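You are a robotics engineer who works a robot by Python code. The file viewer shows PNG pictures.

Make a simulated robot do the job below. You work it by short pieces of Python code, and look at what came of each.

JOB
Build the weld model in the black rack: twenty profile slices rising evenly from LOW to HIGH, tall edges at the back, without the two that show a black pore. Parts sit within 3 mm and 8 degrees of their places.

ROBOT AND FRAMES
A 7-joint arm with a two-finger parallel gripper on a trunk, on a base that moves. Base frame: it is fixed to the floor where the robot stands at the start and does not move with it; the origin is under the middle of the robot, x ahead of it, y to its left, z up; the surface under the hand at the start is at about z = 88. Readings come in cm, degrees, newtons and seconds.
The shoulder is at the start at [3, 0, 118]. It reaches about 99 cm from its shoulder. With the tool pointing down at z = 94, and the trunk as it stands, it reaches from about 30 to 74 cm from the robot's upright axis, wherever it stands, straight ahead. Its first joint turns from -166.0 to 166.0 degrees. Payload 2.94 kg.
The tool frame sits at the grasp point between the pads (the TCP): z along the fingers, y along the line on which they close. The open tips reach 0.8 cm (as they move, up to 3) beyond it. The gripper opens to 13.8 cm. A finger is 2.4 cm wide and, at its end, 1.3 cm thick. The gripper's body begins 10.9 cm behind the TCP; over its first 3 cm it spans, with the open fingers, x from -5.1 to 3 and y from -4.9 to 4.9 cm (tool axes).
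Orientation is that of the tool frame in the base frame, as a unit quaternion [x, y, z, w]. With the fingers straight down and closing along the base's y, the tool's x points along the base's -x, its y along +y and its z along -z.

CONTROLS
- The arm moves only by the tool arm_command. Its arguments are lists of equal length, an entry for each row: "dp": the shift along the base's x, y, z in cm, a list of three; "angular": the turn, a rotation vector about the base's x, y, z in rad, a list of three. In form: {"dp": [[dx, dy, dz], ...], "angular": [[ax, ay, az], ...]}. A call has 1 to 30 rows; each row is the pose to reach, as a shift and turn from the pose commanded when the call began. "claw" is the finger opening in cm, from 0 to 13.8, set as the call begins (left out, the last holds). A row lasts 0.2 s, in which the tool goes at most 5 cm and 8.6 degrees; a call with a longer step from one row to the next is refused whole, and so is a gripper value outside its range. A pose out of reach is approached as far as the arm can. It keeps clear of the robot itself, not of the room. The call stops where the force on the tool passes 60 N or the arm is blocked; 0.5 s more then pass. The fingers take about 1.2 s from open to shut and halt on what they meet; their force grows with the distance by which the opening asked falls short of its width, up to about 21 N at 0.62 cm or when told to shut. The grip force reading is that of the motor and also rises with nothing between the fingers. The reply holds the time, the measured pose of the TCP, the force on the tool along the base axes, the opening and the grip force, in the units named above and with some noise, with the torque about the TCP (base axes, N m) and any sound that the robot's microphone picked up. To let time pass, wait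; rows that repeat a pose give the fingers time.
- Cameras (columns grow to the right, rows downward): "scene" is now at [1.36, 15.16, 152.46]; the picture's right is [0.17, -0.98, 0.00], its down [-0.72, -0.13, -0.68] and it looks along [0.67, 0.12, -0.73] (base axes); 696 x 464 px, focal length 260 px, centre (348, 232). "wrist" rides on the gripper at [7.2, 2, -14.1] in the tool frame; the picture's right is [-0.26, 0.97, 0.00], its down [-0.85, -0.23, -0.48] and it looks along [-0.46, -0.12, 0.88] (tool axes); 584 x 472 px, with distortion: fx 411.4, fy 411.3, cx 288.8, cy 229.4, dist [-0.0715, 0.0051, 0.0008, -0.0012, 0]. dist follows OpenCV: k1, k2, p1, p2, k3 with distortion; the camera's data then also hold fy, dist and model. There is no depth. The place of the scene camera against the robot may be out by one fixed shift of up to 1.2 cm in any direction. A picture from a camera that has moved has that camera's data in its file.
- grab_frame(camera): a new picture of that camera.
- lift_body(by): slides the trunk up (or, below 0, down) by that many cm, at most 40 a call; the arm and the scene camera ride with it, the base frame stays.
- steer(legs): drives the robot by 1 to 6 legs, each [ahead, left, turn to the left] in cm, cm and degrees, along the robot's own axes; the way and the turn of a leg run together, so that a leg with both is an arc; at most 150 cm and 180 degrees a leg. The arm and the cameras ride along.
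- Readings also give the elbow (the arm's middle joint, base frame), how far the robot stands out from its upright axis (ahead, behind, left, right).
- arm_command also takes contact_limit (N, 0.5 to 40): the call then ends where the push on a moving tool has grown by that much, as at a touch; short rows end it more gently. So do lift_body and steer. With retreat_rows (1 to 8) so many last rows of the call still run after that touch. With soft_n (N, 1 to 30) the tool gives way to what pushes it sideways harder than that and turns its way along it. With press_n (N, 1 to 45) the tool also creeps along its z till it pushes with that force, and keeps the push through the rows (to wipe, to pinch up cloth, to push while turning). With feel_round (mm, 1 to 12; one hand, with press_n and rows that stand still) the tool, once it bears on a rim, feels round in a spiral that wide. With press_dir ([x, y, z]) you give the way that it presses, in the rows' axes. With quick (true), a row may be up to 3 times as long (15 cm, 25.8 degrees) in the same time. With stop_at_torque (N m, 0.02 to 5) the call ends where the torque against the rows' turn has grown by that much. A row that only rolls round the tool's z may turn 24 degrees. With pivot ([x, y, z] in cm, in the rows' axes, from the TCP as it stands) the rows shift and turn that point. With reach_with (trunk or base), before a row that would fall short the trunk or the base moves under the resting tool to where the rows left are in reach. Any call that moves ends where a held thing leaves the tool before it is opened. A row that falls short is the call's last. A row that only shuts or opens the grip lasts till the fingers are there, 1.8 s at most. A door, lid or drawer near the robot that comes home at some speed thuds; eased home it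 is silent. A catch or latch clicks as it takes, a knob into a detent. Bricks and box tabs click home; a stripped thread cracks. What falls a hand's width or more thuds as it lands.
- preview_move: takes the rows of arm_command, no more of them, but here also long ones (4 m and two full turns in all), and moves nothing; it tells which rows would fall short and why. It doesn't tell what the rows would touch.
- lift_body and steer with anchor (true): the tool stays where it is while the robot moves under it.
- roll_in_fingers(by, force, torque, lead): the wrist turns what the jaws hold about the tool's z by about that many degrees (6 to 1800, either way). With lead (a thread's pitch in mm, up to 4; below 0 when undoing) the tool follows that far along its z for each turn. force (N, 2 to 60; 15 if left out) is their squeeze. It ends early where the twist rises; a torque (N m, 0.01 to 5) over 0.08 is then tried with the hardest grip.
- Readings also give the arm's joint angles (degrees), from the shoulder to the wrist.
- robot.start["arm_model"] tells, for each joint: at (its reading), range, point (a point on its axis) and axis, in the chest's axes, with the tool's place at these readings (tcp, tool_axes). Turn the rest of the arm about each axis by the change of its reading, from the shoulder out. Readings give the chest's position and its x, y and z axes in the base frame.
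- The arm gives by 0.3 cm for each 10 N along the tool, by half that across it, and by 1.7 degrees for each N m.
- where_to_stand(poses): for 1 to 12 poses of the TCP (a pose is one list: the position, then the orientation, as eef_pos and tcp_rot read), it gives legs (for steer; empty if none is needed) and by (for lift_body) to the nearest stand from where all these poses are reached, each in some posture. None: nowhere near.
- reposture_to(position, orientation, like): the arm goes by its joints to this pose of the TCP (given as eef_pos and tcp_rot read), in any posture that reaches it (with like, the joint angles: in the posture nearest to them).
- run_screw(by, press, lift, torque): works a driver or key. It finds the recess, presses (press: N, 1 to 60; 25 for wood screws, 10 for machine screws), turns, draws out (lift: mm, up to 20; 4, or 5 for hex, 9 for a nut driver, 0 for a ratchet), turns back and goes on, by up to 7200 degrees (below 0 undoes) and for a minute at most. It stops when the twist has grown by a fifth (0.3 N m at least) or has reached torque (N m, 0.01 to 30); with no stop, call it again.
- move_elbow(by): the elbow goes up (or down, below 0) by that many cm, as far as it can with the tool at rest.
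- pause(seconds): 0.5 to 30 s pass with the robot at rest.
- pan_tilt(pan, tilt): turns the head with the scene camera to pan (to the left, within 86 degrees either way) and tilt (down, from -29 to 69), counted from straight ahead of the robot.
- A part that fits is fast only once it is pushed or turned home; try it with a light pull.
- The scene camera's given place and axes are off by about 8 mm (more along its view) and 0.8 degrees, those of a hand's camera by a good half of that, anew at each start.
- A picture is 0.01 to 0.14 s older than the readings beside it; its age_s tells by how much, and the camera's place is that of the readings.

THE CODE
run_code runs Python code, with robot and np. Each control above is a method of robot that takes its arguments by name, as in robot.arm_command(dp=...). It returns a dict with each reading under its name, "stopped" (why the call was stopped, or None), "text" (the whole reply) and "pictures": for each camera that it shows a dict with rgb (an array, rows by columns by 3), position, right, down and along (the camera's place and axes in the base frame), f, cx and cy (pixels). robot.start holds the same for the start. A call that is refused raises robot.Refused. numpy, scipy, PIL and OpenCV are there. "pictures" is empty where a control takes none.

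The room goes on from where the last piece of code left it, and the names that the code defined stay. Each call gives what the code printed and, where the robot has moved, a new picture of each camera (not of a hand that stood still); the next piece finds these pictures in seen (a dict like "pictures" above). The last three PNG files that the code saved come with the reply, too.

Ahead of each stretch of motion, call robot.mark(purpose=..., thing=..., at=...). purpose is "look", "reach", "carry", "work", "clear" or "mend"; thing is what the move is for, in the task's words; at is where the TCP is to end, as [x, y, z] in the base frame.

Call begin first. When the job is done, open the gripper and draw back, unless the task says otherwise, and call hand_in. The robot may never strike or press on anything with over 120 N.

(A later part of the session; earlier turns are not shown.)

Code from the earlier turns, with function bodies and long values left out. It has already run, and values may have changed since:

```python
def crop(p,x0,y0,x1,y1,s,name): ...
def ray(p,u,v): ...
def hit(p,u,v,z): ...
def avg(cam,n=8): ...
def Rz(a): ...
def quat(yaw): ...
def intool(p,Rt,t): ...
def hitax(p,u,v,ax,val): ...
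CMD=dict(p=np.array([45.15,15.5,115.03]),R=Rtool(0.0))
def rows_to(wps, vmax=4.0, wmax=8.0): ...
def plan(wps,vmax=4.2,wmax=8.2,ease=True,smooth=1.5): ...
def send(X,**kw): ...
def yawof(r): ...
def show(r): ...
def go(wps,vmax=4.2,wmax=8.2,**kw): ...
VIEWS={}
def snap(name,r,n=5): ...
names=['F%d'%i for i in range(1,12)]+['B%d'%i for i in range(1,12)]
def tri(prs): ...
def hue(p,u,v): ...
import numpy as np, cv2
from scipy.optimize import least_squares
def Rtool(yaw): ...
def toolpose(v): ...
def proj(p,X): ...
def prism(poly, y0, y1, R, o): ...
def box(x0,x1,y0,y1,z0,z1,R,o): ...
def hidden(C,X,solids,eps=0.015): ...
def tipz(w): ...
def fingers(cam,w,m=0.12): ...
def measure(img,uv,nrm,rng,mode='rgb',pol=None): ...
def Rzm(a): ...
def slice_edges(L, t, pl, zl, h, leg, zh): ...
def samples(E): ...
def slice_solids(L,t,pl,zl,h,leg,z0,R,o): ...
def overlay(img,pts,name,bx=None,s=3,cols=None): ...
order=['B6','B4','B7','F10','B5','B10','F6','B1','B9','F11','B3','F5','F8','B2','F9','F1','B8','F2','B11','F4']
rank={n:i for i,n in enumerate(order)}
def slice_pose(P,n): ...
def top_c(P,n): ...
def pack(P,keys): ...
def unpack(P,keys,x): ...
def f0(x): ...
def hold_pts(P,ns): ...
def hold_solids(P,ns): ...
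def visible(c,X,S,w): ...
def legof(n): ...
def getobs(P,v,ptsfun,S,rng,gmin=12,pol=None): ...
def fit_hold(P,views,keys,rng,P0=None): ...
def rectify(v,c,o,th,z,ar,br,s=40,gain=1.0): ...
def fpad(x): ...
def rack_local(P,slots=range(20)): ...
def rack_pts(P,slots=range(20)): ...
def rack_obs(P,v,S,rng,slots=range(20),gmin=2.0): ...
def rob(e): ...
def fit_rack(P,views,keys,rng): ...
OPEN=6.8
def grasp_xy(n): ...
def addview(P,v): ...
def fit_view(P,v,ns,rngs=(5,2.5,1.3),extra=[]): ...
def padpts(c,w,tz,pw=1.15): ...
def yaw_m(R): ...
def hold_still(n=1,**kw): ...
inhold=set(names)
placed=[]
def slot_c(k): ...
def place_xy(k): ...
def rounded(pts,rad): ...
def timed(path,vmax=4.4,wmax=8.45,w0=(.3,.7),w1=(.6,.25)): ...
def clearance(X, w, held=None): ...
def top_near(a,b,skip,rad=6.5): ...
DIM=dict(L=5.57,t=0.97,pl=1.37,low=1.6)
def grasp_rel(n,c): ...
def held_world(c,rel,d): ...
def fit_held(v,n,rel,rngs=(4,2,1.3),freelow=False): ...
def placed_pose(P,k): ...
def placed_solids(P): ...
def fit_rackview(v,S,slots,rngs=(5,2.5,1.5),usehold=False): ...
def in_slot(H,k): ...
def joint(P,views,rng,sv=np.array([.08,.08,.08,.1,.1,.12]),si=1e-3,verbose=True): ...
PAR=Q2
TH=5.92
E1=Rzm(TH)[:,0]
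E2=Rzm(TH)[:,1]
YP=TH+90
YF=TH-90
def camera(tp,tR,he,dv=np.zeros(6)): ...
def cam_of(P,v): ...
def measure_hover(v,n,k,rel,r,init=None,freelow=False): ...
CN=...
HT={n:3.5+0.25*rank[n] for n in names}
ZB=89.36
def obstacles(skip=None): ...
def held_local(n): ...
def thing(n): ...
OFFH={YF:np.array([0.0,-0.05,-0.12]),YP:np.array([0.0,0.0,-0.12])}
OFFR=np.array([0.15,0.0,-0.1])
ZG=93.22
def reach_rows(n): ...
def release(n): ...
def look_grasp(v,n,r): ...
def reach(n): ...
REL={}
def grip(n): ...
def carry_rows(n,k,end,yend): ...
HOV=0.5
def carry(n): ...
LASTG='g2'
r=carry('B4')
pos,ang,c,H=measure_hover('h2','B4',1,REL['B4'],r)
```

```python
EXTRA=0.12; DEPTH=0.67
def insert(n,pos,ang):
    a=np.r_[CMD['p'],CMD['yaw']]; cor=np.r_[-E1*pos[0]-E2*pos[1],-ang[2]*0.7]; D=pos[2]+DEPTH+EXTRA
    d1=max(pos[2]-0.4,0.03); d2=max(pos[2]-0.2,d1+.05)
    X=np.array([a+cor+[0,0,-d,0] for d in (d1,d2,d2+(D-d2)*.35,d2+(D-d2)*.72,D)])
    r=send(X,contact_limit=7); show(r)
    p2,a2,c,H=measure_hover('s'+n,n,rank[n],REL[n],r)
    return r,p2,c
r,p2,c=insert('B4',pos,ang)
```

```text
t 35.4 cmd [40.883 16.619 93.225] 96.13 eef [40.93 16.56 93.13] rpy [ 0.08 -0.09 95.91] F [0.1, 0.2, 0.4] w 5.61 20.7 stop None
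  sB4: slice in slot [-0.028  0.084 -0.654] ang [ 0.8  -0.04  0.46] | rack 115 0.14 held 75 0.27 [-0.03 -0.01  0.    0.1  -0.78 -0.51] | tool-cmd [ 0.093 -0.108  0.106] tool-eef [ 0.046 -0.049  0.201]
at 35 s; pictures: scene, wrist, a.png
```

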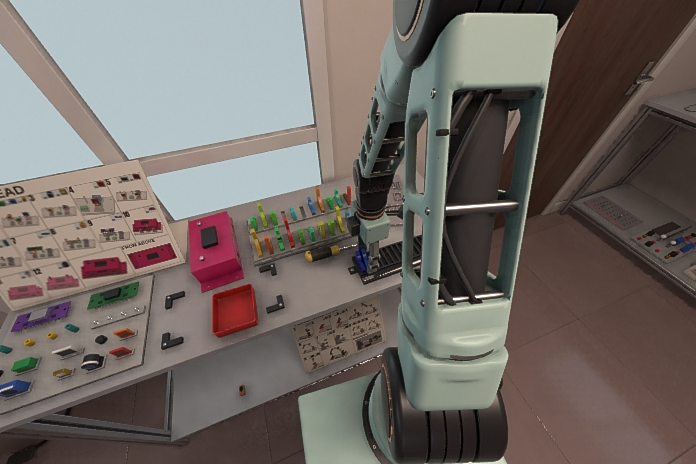

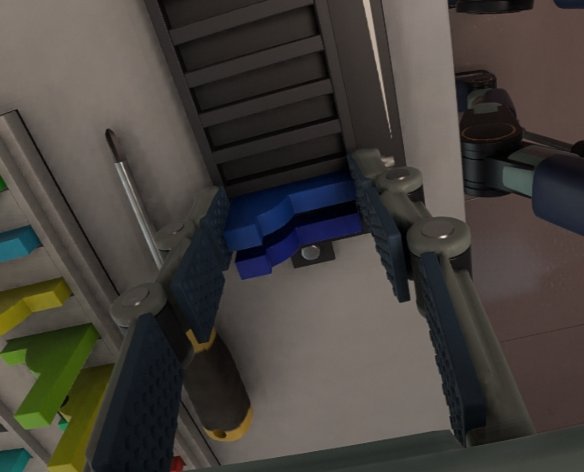

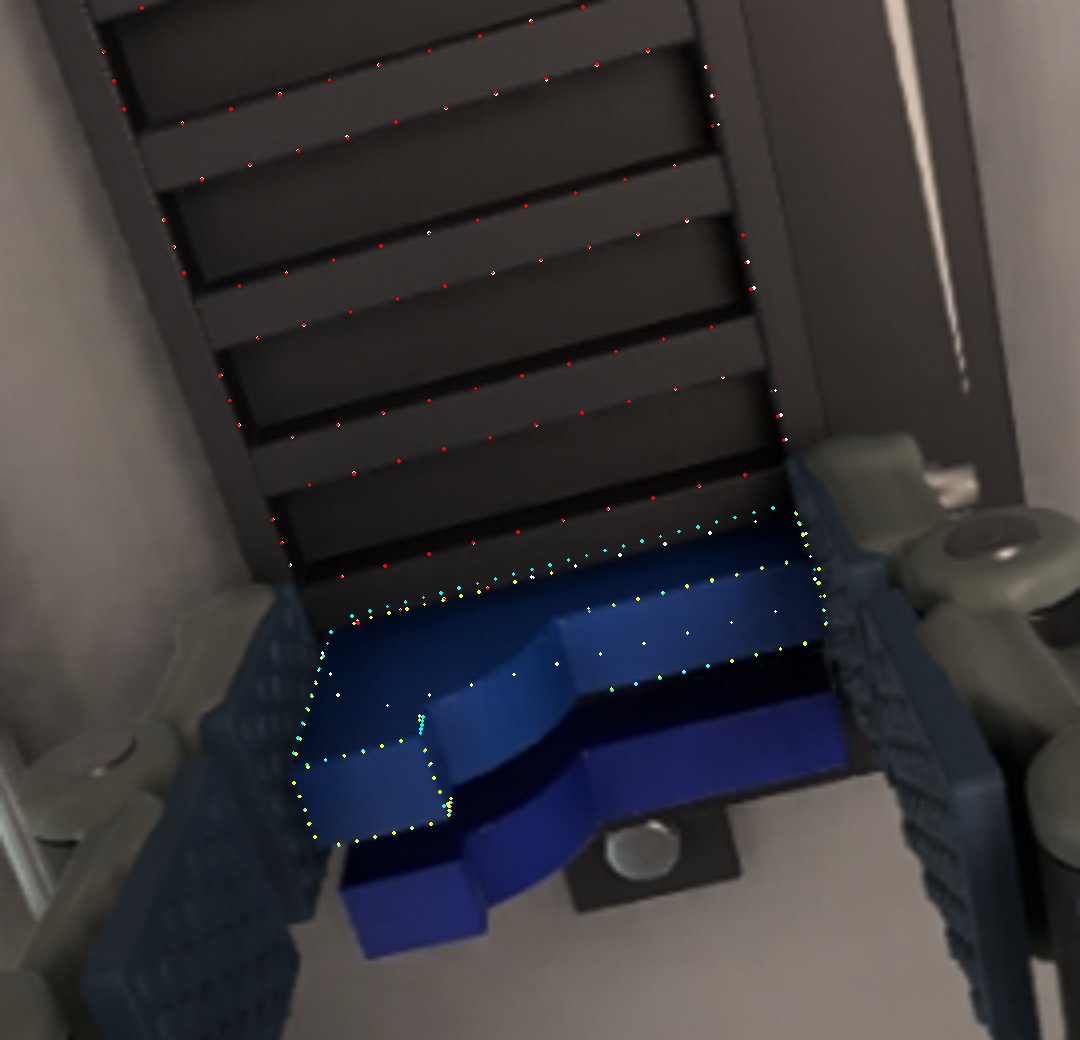

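```python
OFF=0.40
_fit_held=fit_held
def fit_held(v,n,rel,rngs=(4,2,1.3),freelow=False):
    V=VIEWS[v]; c=cam_of(PAR,v); x,t,h,leg,nb=held_local(n); d=np.zeros(7); SD=np.array([.08,.1,.04,1.0,1.0,.7,.002])
    if 'f32' not in V: V['f32']=V['rgb'].astype(float)
    for rng in rngs:
        R,o=held_world(c,rel,d); X=x@R.T+o; T=t@R.T
        S=slice_solids(DIM['L'],DIM['t'],DIM['pl'],0,h,leg,-DIM['low'],R,o)
        m=~hidden(c['position'],X,S); uv=proj(c,X); dd=proj(c,X+.05*T)-uv; ln=np.linalg.norm(dd,axis=1); m&=ln>.12; m&=uv[:,1]<425
        if v[0]=='s': m&=x[:,2]>-0.7
        dd/=ln[:,None]; nr=np.stack([-dd[:,1],dd[:,0]],1); idx=np.where(m)[0]
        off,g=measure(V['f32'],uv[idx],nr[idx],rng); kk=g>6; idx=idx[kk]; q=uv[idx]+nr[idx]*off[kk,None]; nn=nr[idx]; w=np.clip(g[kk]/25,.3,1)
        def f(dv):
            R,o=held_world(c,rel,dv); return np.r_[rob(((proj(c,x[idx]@R.T+o)-q)*nn).sum(1)*w/(.3*rng)),dv/SD]
        d=least_squares(f,d).x
    R,o=held_world(c,rel,d); X=x@R.T+o; e=((proj(c,X[idx])-q)*nn).sum(1)
    return dict(d=d,R=R,o=o,pts=proj(c,X[m]),q=q,err=float(np.median(np.abs(e))),n=len(idx),S=slice_solids(DIM['L']+.2,DIM['t']+.1,DIM['pl'],0,h,leg,-DIM['low'],R,o))
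OFFH[YF]=np.array([0.05,-0.09,-0.09]); OFFR=np.array([0.13,-0.05,-0.06])
release('B4'); r=reach('B7'); print(r['joint angles']); LASTG='g3'; c,d=look_grasp('g3','B7',r)
```

```text
t 35.9 cmd [40.883 16.619 93.225] 96.13 eef [40.92 16.56 93.12] rpy [ 0.08 -0.09 95.91] F [-1.0, -0.7, 0.4] w 6.8 0.0 stop None
B7 rows 13 clear (0.49, 'B4', np.float64(0.0))
t 38.9 cmd [66.704 27.501 93.34 ] 95.92 eef [66.78 27.48 93.3 ] rpy [ 0.08 -0.09 95.91] F [0.1, 0.4, 0.1] w 6.8 0.1 stop None
[-1.2, 55.2, 7.4, 66.4, -7.1, 58.9, -86.8]
  g3: pts 163 0.21 tool-want (back,left,up) [ 0.046 -0.036  0.071] rpy [0.11 0.02 0.04] tool-cmd [ 0.049 -0.031 -0.049] tool-eef [-0.027 -0.01  -0.009]
at 39 s; pictures: scene, wrist, b.png
```

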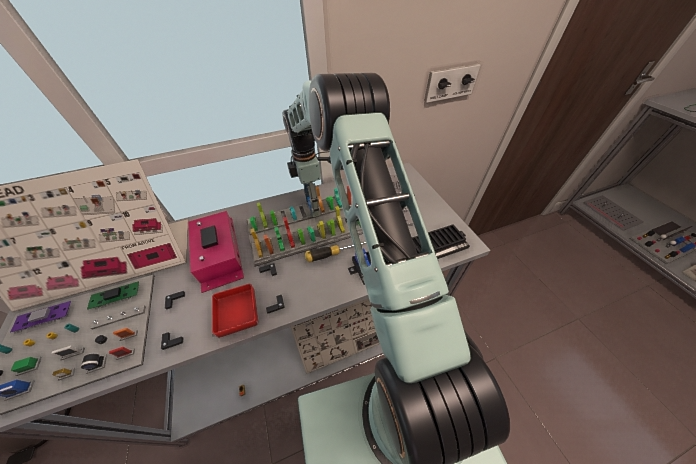

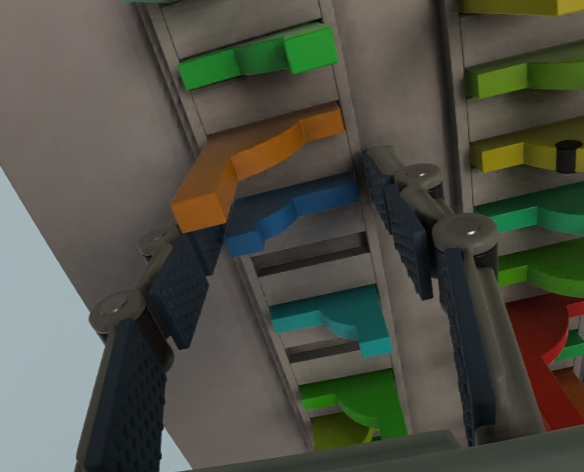

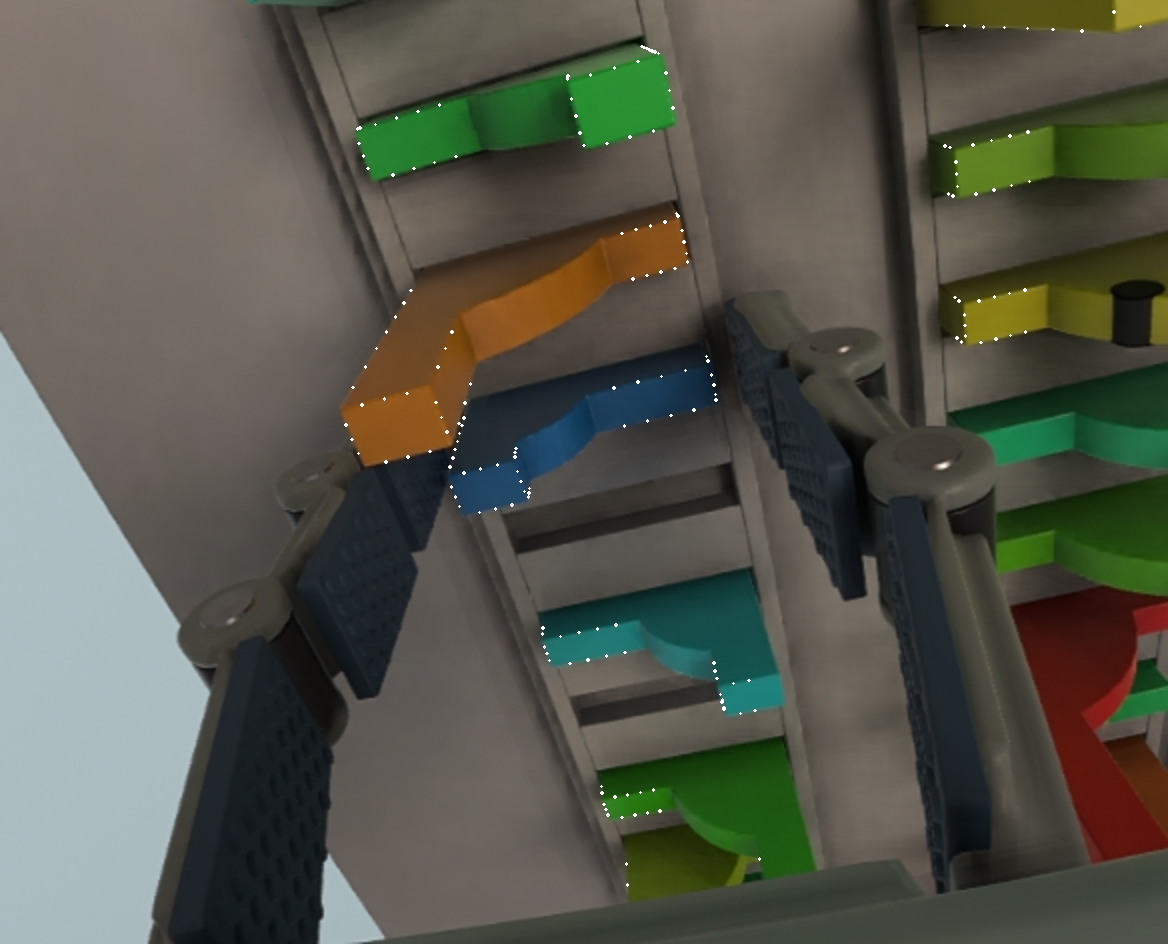

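```python
OFFH[YP]=np.array([0.04,-0.02,-0.06])
def put(n):
    grip(n); r=carry(n); pos,ang,c,H=measure_hover('h'+n,n,rank[n],REL[n],r)
    assert abs(pos[0])<.4 and abs(pos[1])<.4 and .2<pos[2]<.9 and np.abs(ang).max()<3 and H['err']<.4, 'hover'
    r,p2,c=insert(n,pos,ang)
    assert r['stopped'] is None and p2[2]<-0.5, 'seat'
    return r
r=put('B7')
```

```text
t 40.0 cmd [66.704 27.501 93.34 ] 95.92 eef [66.79 27.49 93.3 ] rpy [ 0.08 -0.09 95.91] F [0.1, 0.0, 0.3] w 5.63 20.1 stop None
  rel [-0.439  0.     2.246] 147 0.24
B7 carry rows 14 clear (0.38, 'B4', np.float64(14.0))
t 43.1 cmd [41.076 14.667 94.568] 95.92 eef [41.15 14.54 94.6 ] rpy [ 0.08 -0.09 95.91] F [0.6, -0.7, 0.1] w 5.63 20.7 stop None
  hB7: slice in slot [-0.036 -0.125  0.66 ] ang [-0.3   0.1  -0.21] | rack 124 0.12 held 88 0.17 [ 0.01 -0.   -0.01 -0.03  0.27  0.14] | tool-cmd [ 0.108 -0.156  0.091] tool-eef [ 0.034 -0.029  0.059]
t 44.4 cmd [41.099 14.795 93.118] 96.07 eef [41.14 14.74 93.36] rpy [ 0.01  0.16 96.  ] F [-0.1, -3.3, 2.1] w 5.63 20.3 stop None
  sB7: slice in slot [-0.047  0.051 -0.664] ang [0.32 0.35 0.18] | rack 120 0.11 held 64 0.22 [-0.    0.01 -0.01 -0.3  -0.43 -0.29] | tool-cmd [ 0.077 -0.135  0.213] tool-eef [ 0.037 -0.081 -0.03 ]
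at 44 s; pictures: scene, wrist, a.png
```

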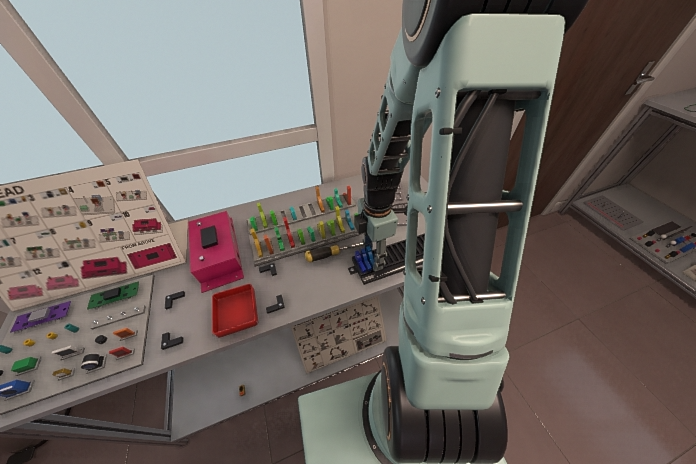

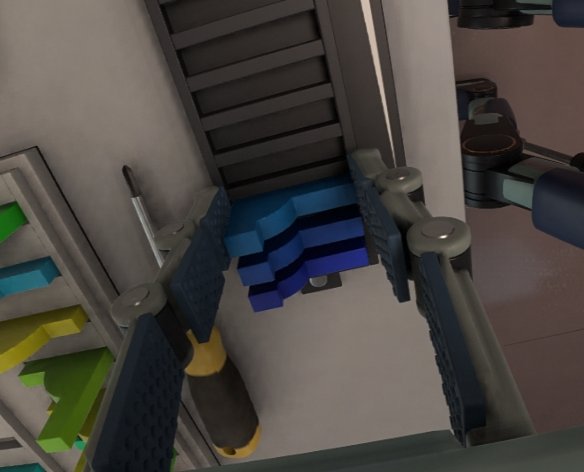

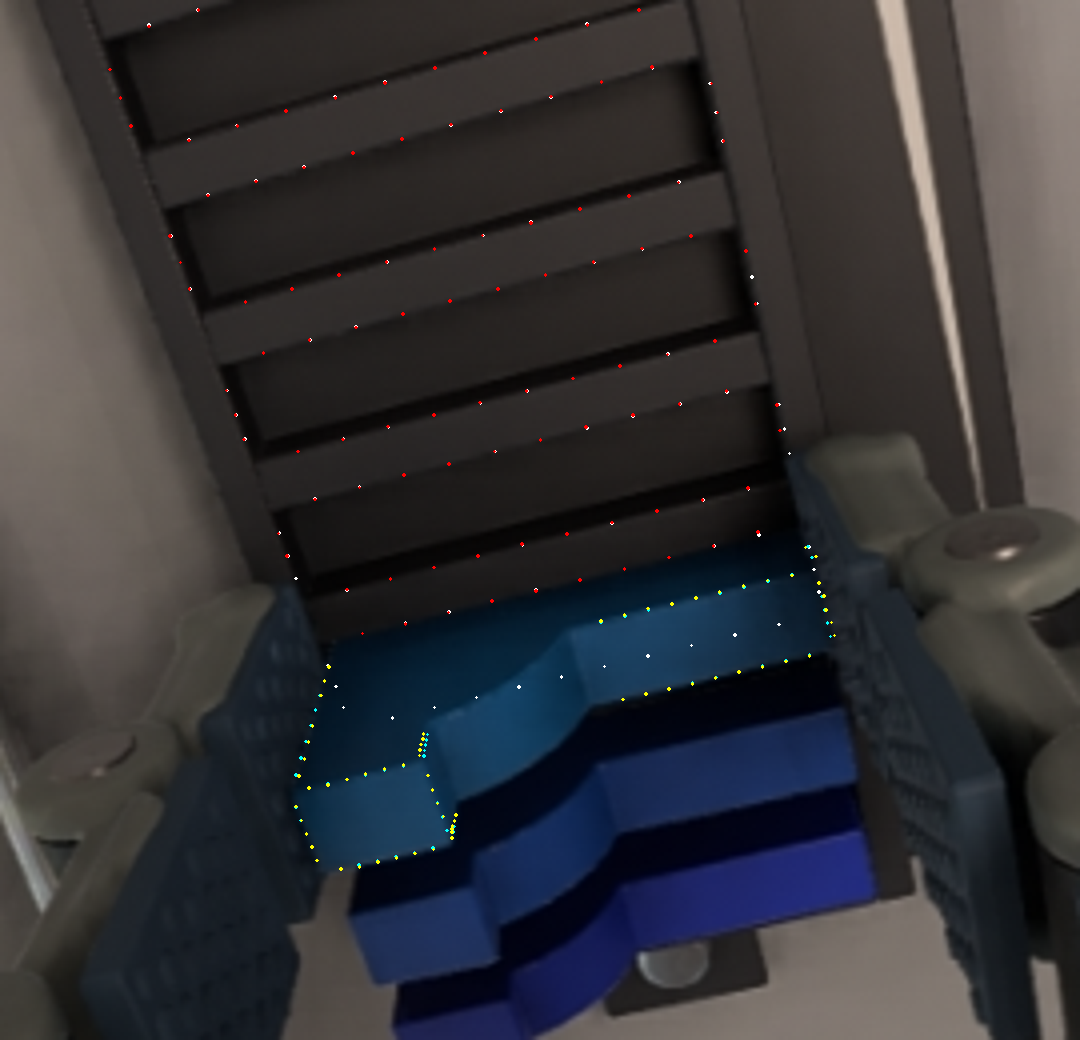

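```python
OFFR=np.array([0.11,-0.10,0.02]); BIAS=np.array([0.02,-0.03]); EXTRA=0.10
def insert(n,pos,ang):
    a=np.r_[CMD['p'],CMD['yaw']]; cor=np.r_[E1*(BIAS[0]-pos[0])+E2*(BIAS[1]-pos[1]),-ang[2]*0.7]; D=pos[2]+DEPTH+EXTRA
    d1=max(pos[2]-0.4,0.03); d2=max(pos[2]-0.2,d1+.05)
    X=np.array([a+cor+[0,0,-d,0] for d in (d1,d2,d2+(D-d2)*.35,d2+(D-d2)*.72,D)])
    r=send(X,contact_limit=7); show(r)
    p2,a2,c,H=measure_hover('s'+n,n,rank[n],REL[n],r)
    return r,p2,c
def fetch(n):
    global LASTG
    prev=order[rank[n]-1]
    if prev not in placed: release(prev)
    r=reach(n); LASTG='g'+n; c,d=look_grasp(LASTG,n,r)
    assert abs(d@E1)<.2 and abs(d@E2)<.17 and -.14<d[2]<.2, 'grasp pose'
def cycle(n):
    fetch(n); r=put(n); print('  joints',r['joint angles']); return r
r=cycle('F10'); r=cycle('B5')
```

```text
t 45.4 cmd [41.099 14.795 93.118] 96.07 eef [41.14 14.74 93.36] rpy [ 0.09  0.08 96.  ] F [0.0, 0.0, -0.9] w 6.79 0.0 stop None
F10 rows 10 clear (0.51, 'B7', np.float64(0.0))
t 47.9 cmd [56.707 16.843 93.28 ] 95.92 eef [56.75 16.62 93.22] rpy [ 0.25  0.07 96.  ] F [-0.7, -0.8, -0.8] w 6.79 0.0 stop None
  gF10: pts 188 0.23 tool-want (back,left,up) [ 0.073 -0.197  0.109] rpy [0.07 0.13 0.04] tool-cmd [ 0.133 -0.209  0.049] tool-eef [0.09  0.014 0.109]
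Traceback (most recent call last):
  File "code37", line 18, in <module>
    r=cycle('F10'); r=cycle('B5')
  File "code37", line 17, in cycle
    fetch(n); r=put(n); print('  joints',r['joint angles']); return r
    ~~~~~^^^
  File "code37", line 15, in fetch
    assert abs(d@E1)<.2 and abs(d@E2)<.17 and -.14<d[2]<.2, 'grasp pose'
           ^^^^^^^^^^^^^^^^^^^^^^^^^^^^^^^^^^^^^^^^^^^^^^^
AssertionError: grasp pose
at 48 s; pictures: scene, wrist, b.png
```

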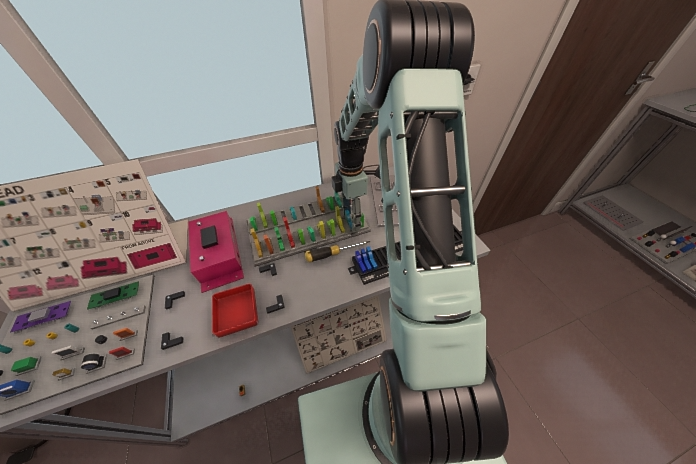

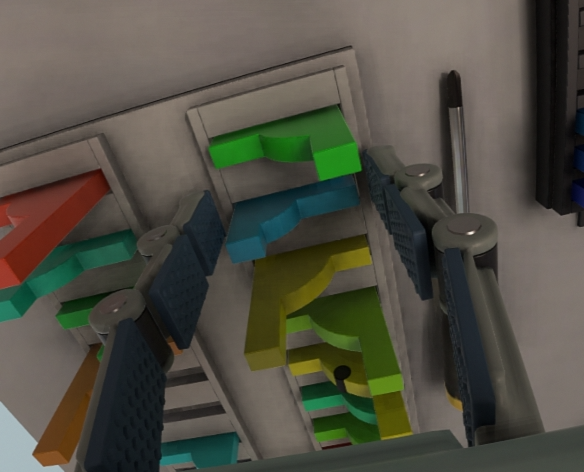

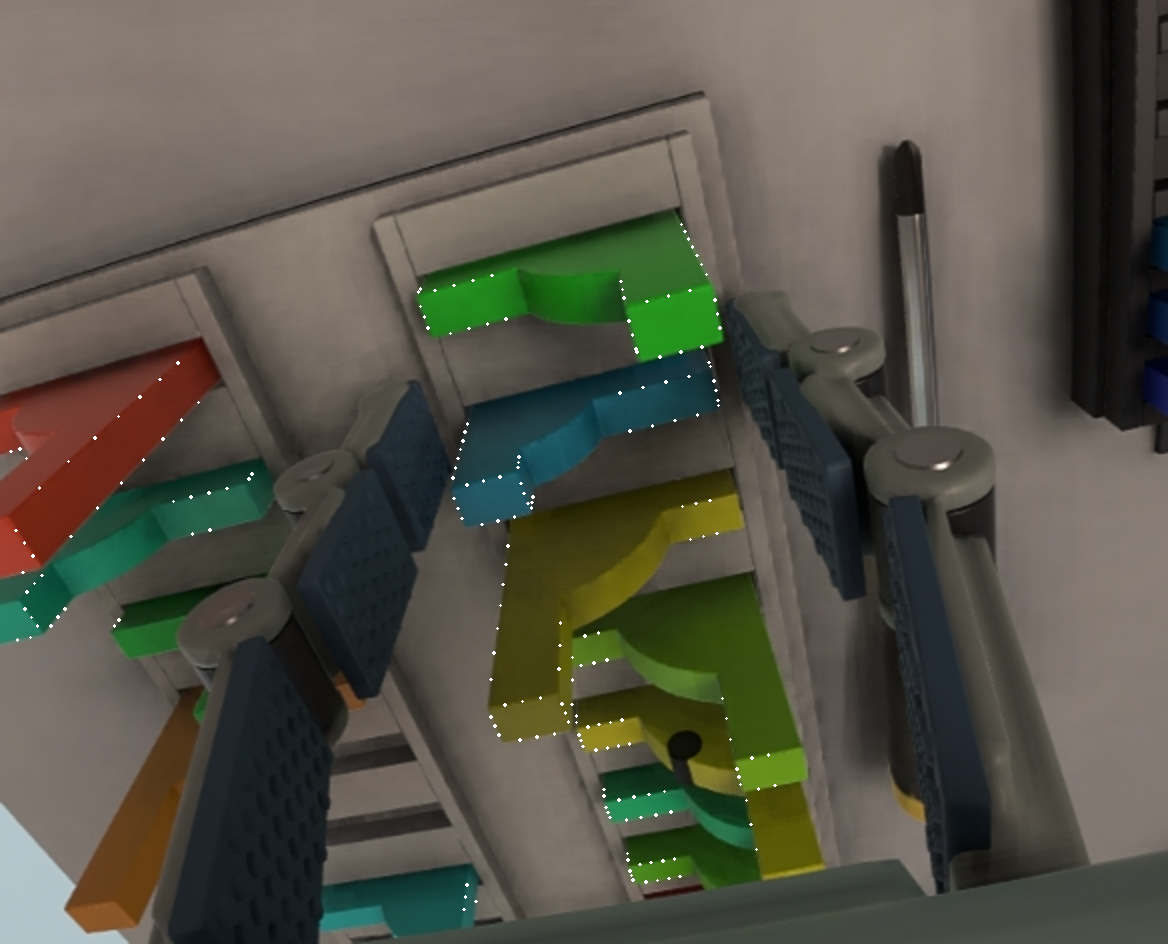

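```python
r=put('F10')
```

```text
t 48.9 cmd [56.707 16.843 93.28 ] 95.92 eef [56.74 16.62 93.23] rpy [ 0.25  0.07 96.  ] F [-0.6, 0.4, 0.0] w 5.63 20.6 stop None
  rel [-0.599  0.     2.275] 157 0.25
F10 carry rows 11 clear (0.49, 'B7', np.float64(11.0))
t 51.6 cmd [41.288 12.866 94.517] 95.92 eef [41.27 12.75 94.5 ] rpy [ 0.25  0.07 96.  ] F [0.7, -0.4, -1.1] w 5.63 20.5 stop None
  hF10: slice in slot [-0.097 -0.012  0.529] ang [-0.24  0.44 -0.15] | rack 124 0.13 held 87 0.21 [ 0.02  0.01 -0.02 -0.28  0.21  0.09] | tool-cmd [ 0.041 -0.093  0.03 ] tool-eef [0.059 0.023 0.047]
t 52.8 cmd [41.407 12.861 93.217] 96.03 eef [41.41 12.71 93.28] rpy [ 0.09  0.08 96.  ] F [-0.4, 0.7, 2.3] w 5.63 20.5 stop None
  sF10: slice in slot [-0.018 -0.045 -0.653] ang [0.21 0.63 0.15] | rack 111 0.12 held 61 0.21 [ 0.01  0.02 -0.03 -0.55 -0.24 -0.25] | tool-cmd [ 0.02 -0.13  0.14] tool-eef [0.017 0.02  0.077]
at 53 s; pictures: scene, wrist, a.png
```

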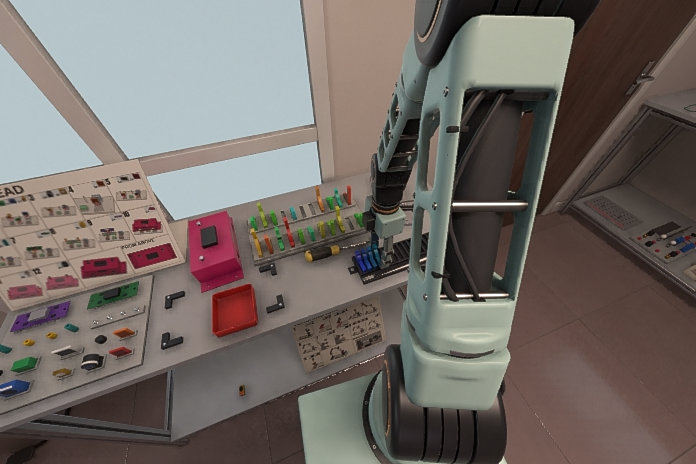

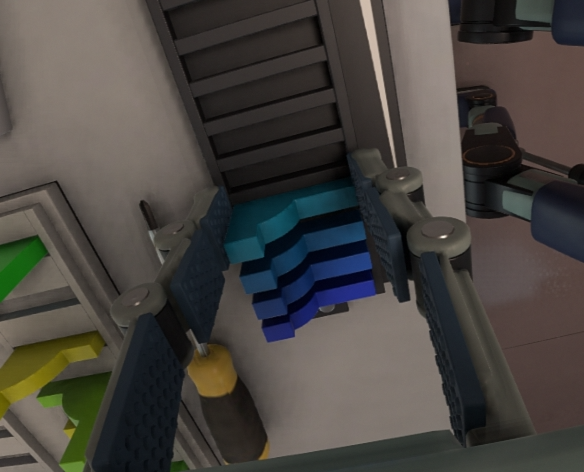

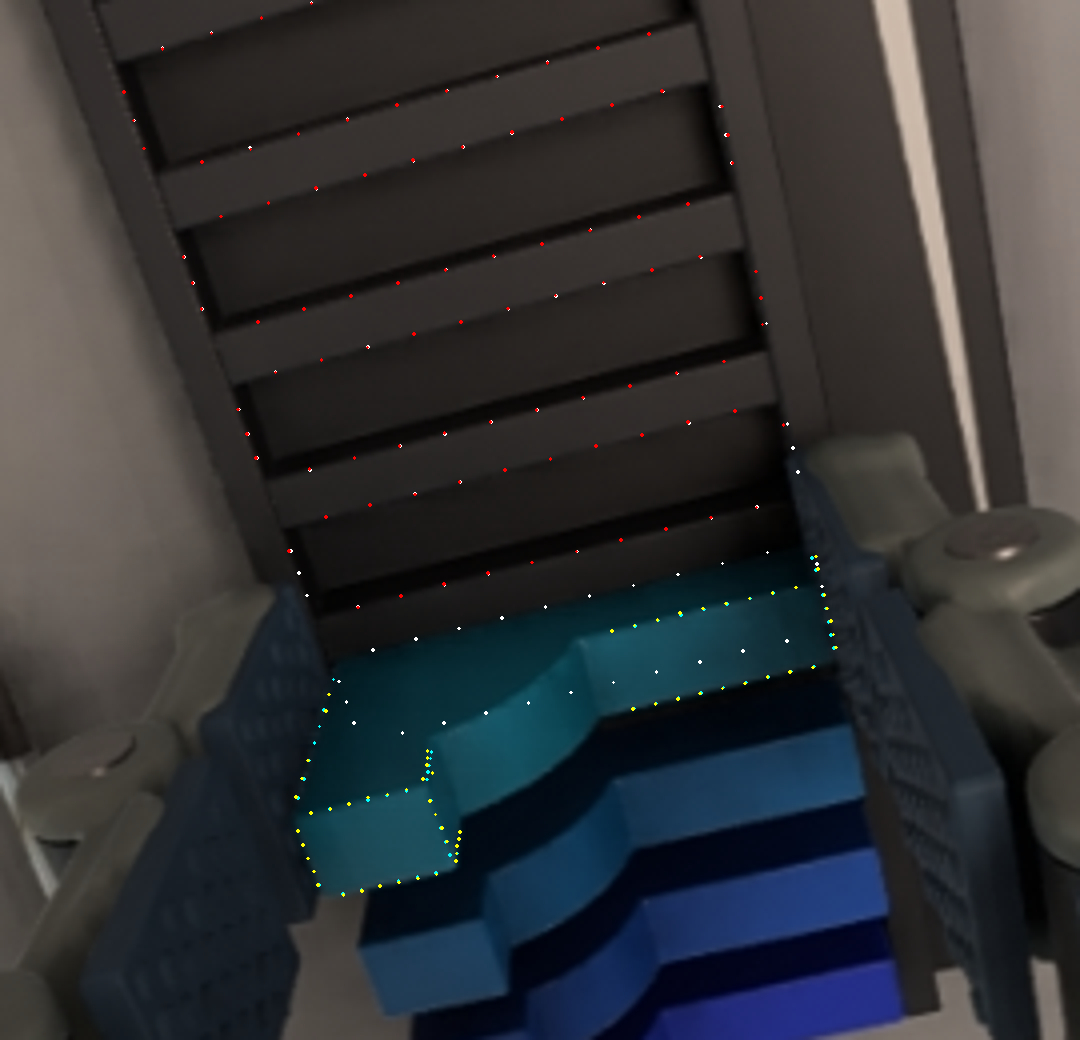

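```python
BIAS=np.array([0.025,-0.015]); OFFR=np.array([0.09,-0.10,0.02]); OFFH[YP]=np.array([0.07,-0.09,-0.02])
def fetch(n):
    global LASTG
    prev=order[rank[n]-1]
    if prev not in placed: release(prev)
    r=reach(n); LASTG='g'+n; c,d=look_grasp(LASTG,n,r)
    assert np.abs(d).max()<.5
    if not (abs(d@E1)<.17 and abs(d@E2)<.2 and -.14<d[2]<.17):
        r=send(np.array([np.r_[CMD['p']-d,CMD['yaw']]])); show(r); LASTG='g2'+n; c,d=look_grasp(LASTG,n,r)
        assert abs(d@E1)<.2 and abs(d@E2)<.2 and -.15<d[2]<.2, 'grasp pose'
r=cycle('B5'); r=cycle('B10')
```

```text
t 53.4 cmd [41.407 12.861 93.217] 96.03 eef [41.27 12.82 93.15] rpy [ 0.16 -0.01 96.  ] F [-1.5, -0.1, -0.1] w 6.82 0.0 stop None
B5 rows 27 clear (0.54, 'F10', np.float64(1.4))
t 59.3 cmd [65.914 34.752 93.31 ] -84.08 eef [65.9  34.7  93.07] rpy [  0.09   0.08 -84.09] F [0.5, 0.6, -0.6] w 6.82 0.2 stop None
  gB5: pts 148 0.26 tool-want (back,left,up) [-0.089  0.182 -0.103] rpy [-0.    0.07 -0.02] tool-cmd [-0.057  0.082 -0.193] tool-eef [-0.043  0.133  0.047]
t 59.8 cmd [65.914 34.752 93.31 ] -84.08 eef [65.89 34.72 93.06] rpy [  0.09   0.08 -84.09] F [-1.0, 0.5, -0.1] w 5.6 15.1 stop None
  rel [-0.617  0.     2.051] 135 0.31
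B5 carry rows 28 clear (0.51, 'F10', np.float64(28.0))
t 65.7 cmd [41.486 11.158 94.293] 95.92 eef [41.48 11.13 93.93] rpy [-0.01 -0.16 96.  ] F [0.3, -0.5, 1.0] w 5.6 21.2 stop None
  hB5: slice in slot [-0.104 -0.012  0.339] ang [-0.07  0.25 -0.12] | rack 122 0.11 held 89 0.17 [ 0.01  0.02 -0.01 -0.23  0.11  0.05] | tool-cmd [ 0.011 -0.106 -0.149] tool-eef [ 0.017 -0.078  0.214]
t 67.0 cmd [41.615 11.168 93.184] 96.01 eef [41.64 11.03 93.17] rpy [ 0.23 -0.26 95.91] F [-1.9, 0.4, 2.1] w 5.6 20.1 stop None
  sB5: slice in slot [ 0.044 -0.041 -0.631] ang [ 0.63  0.17 -0.03] | rack 111 0.14 held 62 0.21 [ 0.    0.01 -0.02 -0.03 -0.5  -0.14] | tool-cmd [ 0.034 -0.164 -0.019] tool-eef [ 0.009 -0.025 -0.005]
  joints [20.3, 26.0, 4.9, 124.1, -4.1, 30.3, -108.1]
t 67.7 cmd [41.615 11.168 93.184] 96.01 eef [41.69 11.06 93.03] rpy [ 0.23 -0.26 96.  ] F [-0.5, 0.2, -0.1] w 6.79 0.0 stop None
B10 rows 13 clear (0.54, 'B10', np.float64(10.4))
t 70.6 cmd [67.62  18.043 93.24 ] 95.92 eef [67.76 18.12 93.48] rpy [-0.09 -0.08 96.  ] F [-0.1, -0.1, -0.3] w 6.79 0.0 stop None
  gB10: pts 120 0.26 tool-want (back,left,up) [0.13  0.093 0.206] rpy [-0.08 -0.01  0.  ] tool-cmd [0.189 0.016 0.186] tool-eef [ 0.049 -0.06  -0.054]
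t 71.2 cmd [67.5   17.937 93.034] 95.92 eef [67.58 17.98 93.27] rpy [-0.09 -0.08 96.  ] F [0.3, -0.1, -0.2] w 6.79 0.0 stop None
  g2B10: pts 120 0.26 tool-want (back,left,up) [-0.023  0.039 -0.024] rpy [-0.07 -0.    0.04] tool-cmd [0.163 0.053 0.163] tool-eef [ 0.083  0.009 -0.074]
t 72.3 cmd [67.5   17.937 93.034] 95.92 eef [67.57 17.97 93.27] rpy [-0.09 -0.08 96.  ] F [-0.3, -0.8, 0.3] w 5.6 20.3 stop None
  rel [-0.372  0.     2.145] 112 0.29
B10 carry rows 14 clear (0.26, 'B5', np.float64(14.0))
t 75.5 cmd [41.637  9.711 94.387] 95.92 eef [41.85  9.79 94.43] rpy [-0.09 -0.08 96.  ] F [-0.1, -0.3, -0.1] w 5.6 20.5 stop None
  hB10: slice in slot [0.136 0.071 0.5  ] ang [-0.03  0.25 -0.14] | rack 122 0.13 held 88 0.17 [ 0.02  0.   -0.01 -0.24  0.07  0.1 ] | tool-cmd [0.226 0.005 0.013] tool-eef [ 0.012 -0.074 -0.03 ]
t 76.8 cmd [41.536  9.614 93.117] 96.02 eef [41.63  9.6  93.22] rpy [-0.09 -0.24 96.  ] F [1.3, 4.1, 2.0] w 5.6 20.7 stop None
  sB10: slice in slot [-0.018 -0.031 -0.666] ang [ 0.7  -0.1  -0.09] | rack 111 0.13 held 62 0.2 [ 0.   -0.01 -0.01  0.03 -0.52 -0.02] | tool-cmd [ 0.164 -0.064  0.112] tool-eef [ 0.069 -0.05   0.01 ]
  joints [23.4, 26.2, 5.9, 123.4, -4.5, 30.6, -110.1]
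at 77 s; pictures: scene, wrist, b.png, a.png
```

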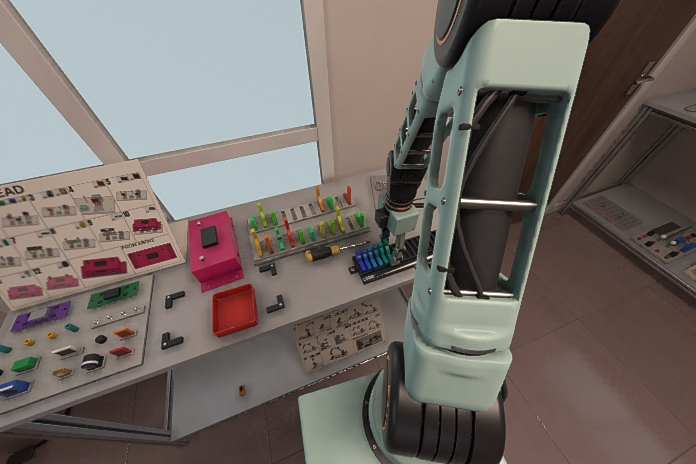

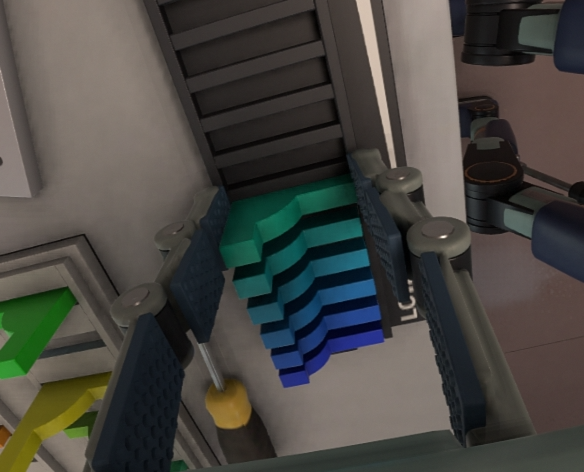

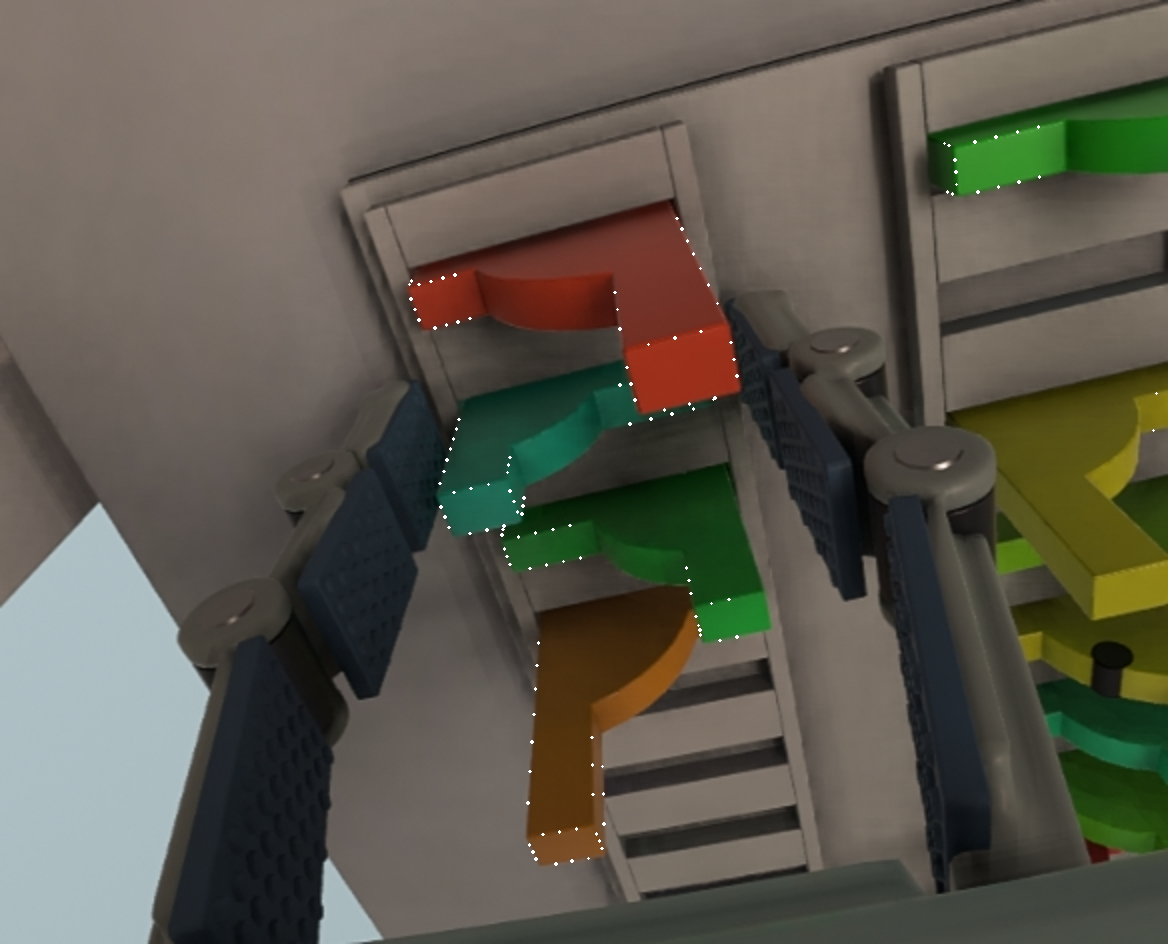

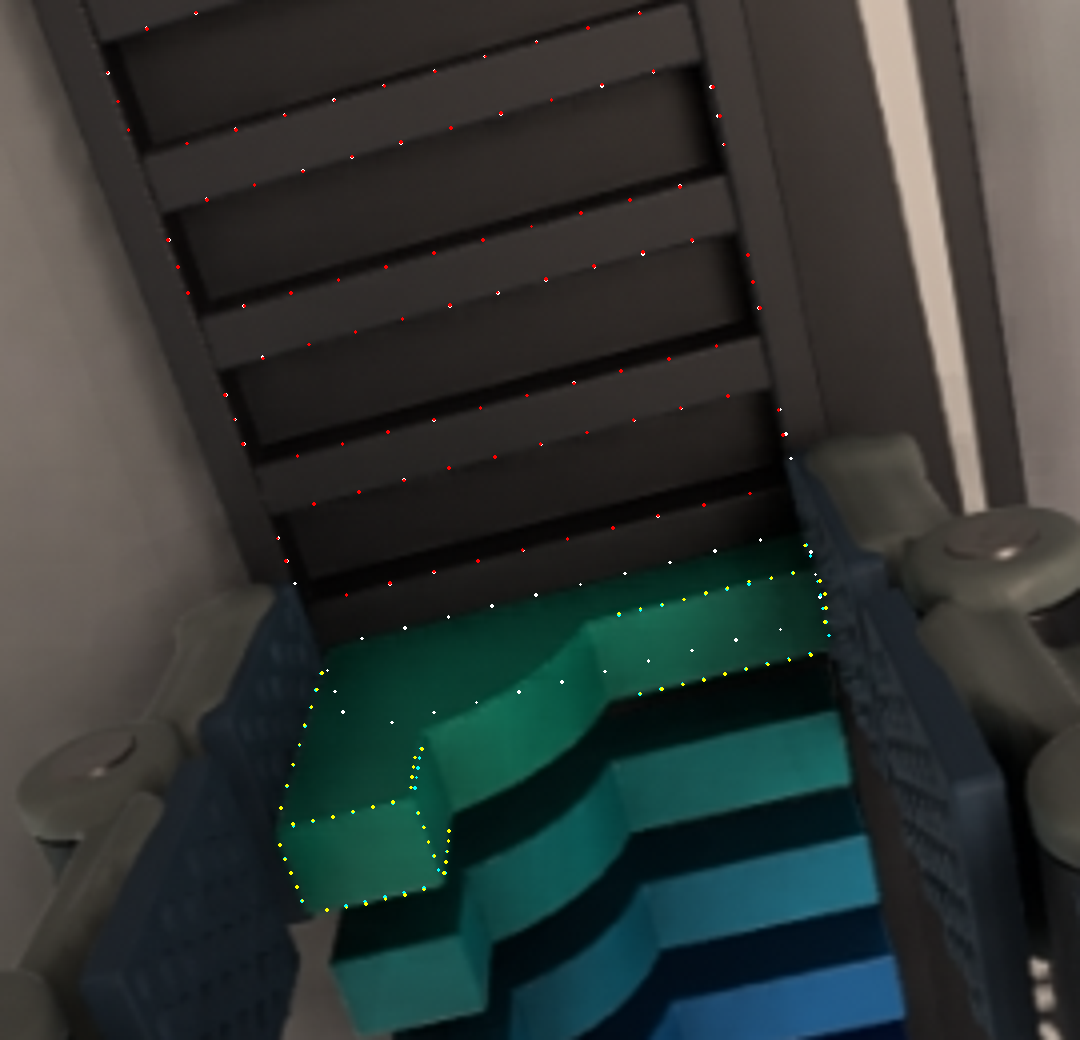

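```python
def timed(path,vmax=4.4,wmax=8.5,w0=(.3,.7),w1=(.6,.25),kc=0.55):
    while True:
        D=np.diff(path,axis=0); ln=np.linalg.norm(D[:,:3],axis=1); ok=(ln>1e-6)|(np.abs(D[:,3])>1e-6)
        pth=np.vstack([path[0],path[1:][ok]]); D=np.diff(pth,axis=0); ln=np.linalg.norm(D[:,:3],axis=1)
        U=D[:,:3]/ln[:,None]; ang=np.arccos(np.clip((U[1:]*U[:-1]).sum(1),-1,1)); an=np.r_[ang,0]/2+np.r_[0,ang]/2
        seg=np.maximum(ln/vmax+kc*an/1.57*(ln<1.5),np.abs(D[:,3])/wmax)
        s=np.r_[0,np.cumsum(seg)];T=s[-1]; nm=max(int(np.ceil(T-sum(w0)-sum(w1))),0)
        w=np.r_[w0,np.ones(nm),w1]; tt=np.cumsum(w)/w.sum()*T
        if len(w)<=30 or kc<=0: return np.stack([np.interp(tt,s,pth[:,k]) for k in range(4)],1)
        kc-=0.15
def reach_rows(n):
    g,yaw=grasp_xy(n); g[2]=ZG; e=np.r_[g-OFFH[yaw],yaw]; a=np.r_[CMD['p'],CMD['yaw']]
    z1=ZB+HT[placed[-1]]+2.9+2.4; z2=max(top_near(a,e,None,rad=7)+2.9+1.6,ZB+HT[n]+2.9+2.8)
    p1=a.copy();p1[2]=z1+.8; p2=e.copy();p2[2]=z2+.6
    pm=p1+(p2-p1)*.35; pm[2]=max(pm[2],z2+.4)
    return timed(rounded([a,p1,pm,p2,e],[1.8,4,2.0]),w0=(.35,.75),w1=(.7,.35,.12))
HOV=0.55; OFFH[YF]=np.array([0.02,-0.02,-0.12]); OFFH[YP]=np.array([0.1,-0.06,0.04]); OFFR=np.array([0.1,-0.08,-0.02]); BIAS=np.array([0.015,0.0])
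r=cycle('F6'); r=cycle('B1')
```

```text
t 78.3 cmd [41.536  9.614 93.117] 96.02 eef [41.61  9.55 93.22] rpy [-0.09 -0.24 96.  ] F [0.3, 0.0, -0.3] w 6.8 0.1 stop None
F6 rows 28 clear (0.41, 'B10', np.float64(0.0))
t 84.3 cmd [55.33  30.369 93.34 ] -84.08 eef [55.44 29.98 93.19] rpy [  0.08  -0.09 -83.84] F [-0.4, 0.1, 0.4] w 6.8 0.1 stop None
  gF6: pts 168 0.19 tool-want (back,left,up) [ 0.089 -0.289  0.123] rpy [ 0.08 -0.06  0.11] tool-cmd [ 0.139 -0.298  0.003] tool-eef [0.028 0.091 0.153]
t 84.7 cmd [55.211 30.647 93.217] -84.08 eef [55.36 30.48 93.22] rpy [  0.07  -0.25 -83.84] F [-0.4, 0.5, -0.3] w 6.8 0.0 stop None
  g2F6: pts 169 0.2 tool-want (back,left,up) [0.001 0.111 0.002] rpy [ 0.06 -0.1   0.18] tool-cmd [ 0.128 -0.188  0.005] tool-eef [-0.021 -0.021  0.002]
t 85.8 cmd [55.211 30.647 93.217] -84.08 eef [55.36 30.46 93.23] rpy [  0.07  -0.25 -83.92] F [-0.5, -0.4, -0.1] w 5.6 20.6 stop None
  rel [-0.492  0.     2.182] 137 0.22
F6 carry rows 29 clear (0.4, 'B10', np.float64(29.0))
t 91.9 cmd [41.815  7.88  94.513] 95.92 eef [41.83  7.83 94.3 ] rpy [ 0.09  0.24 95.68] F [0.4, 0.1, -1.1] w 5.6 21.2 stop None
  hF6: slice in slot [-0.013 -0.138  0.396] ang [-0.45  0.48 -0.51] | rack 125 0.15 held 92 0.18 [ 0.03  0.02 -0.02 -0.43  0.3   0.17] | tool-cmd [ 0.134 -0.171 -0.189] tool-eef [ 0.119 -0.121  0.024]
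t 93.4 cmd [41.829  8.02  93.347] 96.28 eef [41.86  7.82 93.23] rpy [-0.08  0.09 96.24] F [0.2, 0.1, 0.1] w 5.6 20.4 stop None
  sF6: slice in slot [-0.051 -0.034 -0.629] ang [0.09 0.2  0.2 ] | rack 111 0.14 held 62 0.2 [ 0.01  0.02 -0.02 -0.23 -0.17 -0.07] | tool-cmd [ 0.06  -0.249 -0.049] tool-eef [ 0.029 -0.048  0.068]
  joints [24.1, 26.7, 4.6, 122.1, -4.2, 31.2, -112.5]
t 94.0 cmd [41.829  8.02  93.347] 96.28 eef [41.85  7.87 93.24] rpy [ 0.    0.   96.24] F [0.9, -0.6, -0.3] w 6.8 0.0 stop None
B1 rows 28 clear (0.54, 'F6', np.float64(0.0))
t 100.1 cmd [64.629 47.412 93.34 ] -84.08 eef [64.6  47.34 93.06] rpy [ -0.09  -0.08 -83.92] F [0.1, 0.3, 0.9] w 6.8 0.1 stop None
  gB1: pts 106 0.16 tool-want (back,left,up) [ 0.095  0.003 -0.066] rpy [-0.1  -0.11  0.09] tool-cmd [ 0.114 -0.007 -0.186] tool-eef [0.144 0.065 0.094]
t 101.1 cmd [64.629 47.412 93.34 ] -84.08 eef [64.59 47.35 93.08] rpy [ -0.25  -0.07 -84.  ] F [-0.1, -0.8, -0.2] w 5.6 20.6 stop None
  rel [-0.41   0.     2.122] 89 0.13
B1 carry rows 29 clear (0.32, 'F6', np.float64(29.0))
t 107.2 cmd [41.983  6.271 94.453] 95.92 eef [42.06  6.26 94.39] rpy [ 0.18  0.32 95.84] F [-0.5, -0.4, -0.3] w 5.6 20.9 stop None
  hB1: slice in slot [0.071 0.035 0.619] ang [-0.41  0.58 -0.36] | rack 123 0.17 held 87 0.2 [ 0.03 -0.   -0.01 -0.42  0.2   0.17] | tool-cmd [0.181 0.015 0.043] tool-eef [0.104 0.026 0.106]
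t 108.6 cmd [41.931  6.23  93.064] 96.17 eef [41.85  6.2  93.83] rpy [ 0.15 -0.17 96.32] F [-0.4, 0.9, 1.4] w 5.6 20.0 stop stopped in row 4: the force on the tool changed by as much as was asked; the commanded pose now lies on the row's line, as far along as the tool got
  sB1: slice in slot [-0.157 -0.059  0.098] ang [0.48 0.62 0.3 ] | rack 113 0.14 held 61 0.26 [ 0.01  0.   -0.02 -0.5  -0.32 -0.02] | tool-cmd [ 0.03  -0.119  0.896] tool-eef [ 0.111 -0.089  0.13 ]
Traceback (most recent call last):
  File "code40", line 19, in <module>
    r=cycle('F6'); r=cycle('B1')
                     ~~~~~^^^^^^
  File "code37", line 17, in cycle
    fetch(n); r=put(n); print('  joints',r['joint angles']); return r
                ~~~^^^
  File "code36", line 7, in put
    assert r['stopped'] is None and p2[2]<-0.5, 'seat'
           ^^^^^^^^^^^^^^^^^^^^^^^^^^^^^^^^^^^
AssertionError: seat
at 109 s; pictures: scene, wrist, b.png, a.png
```

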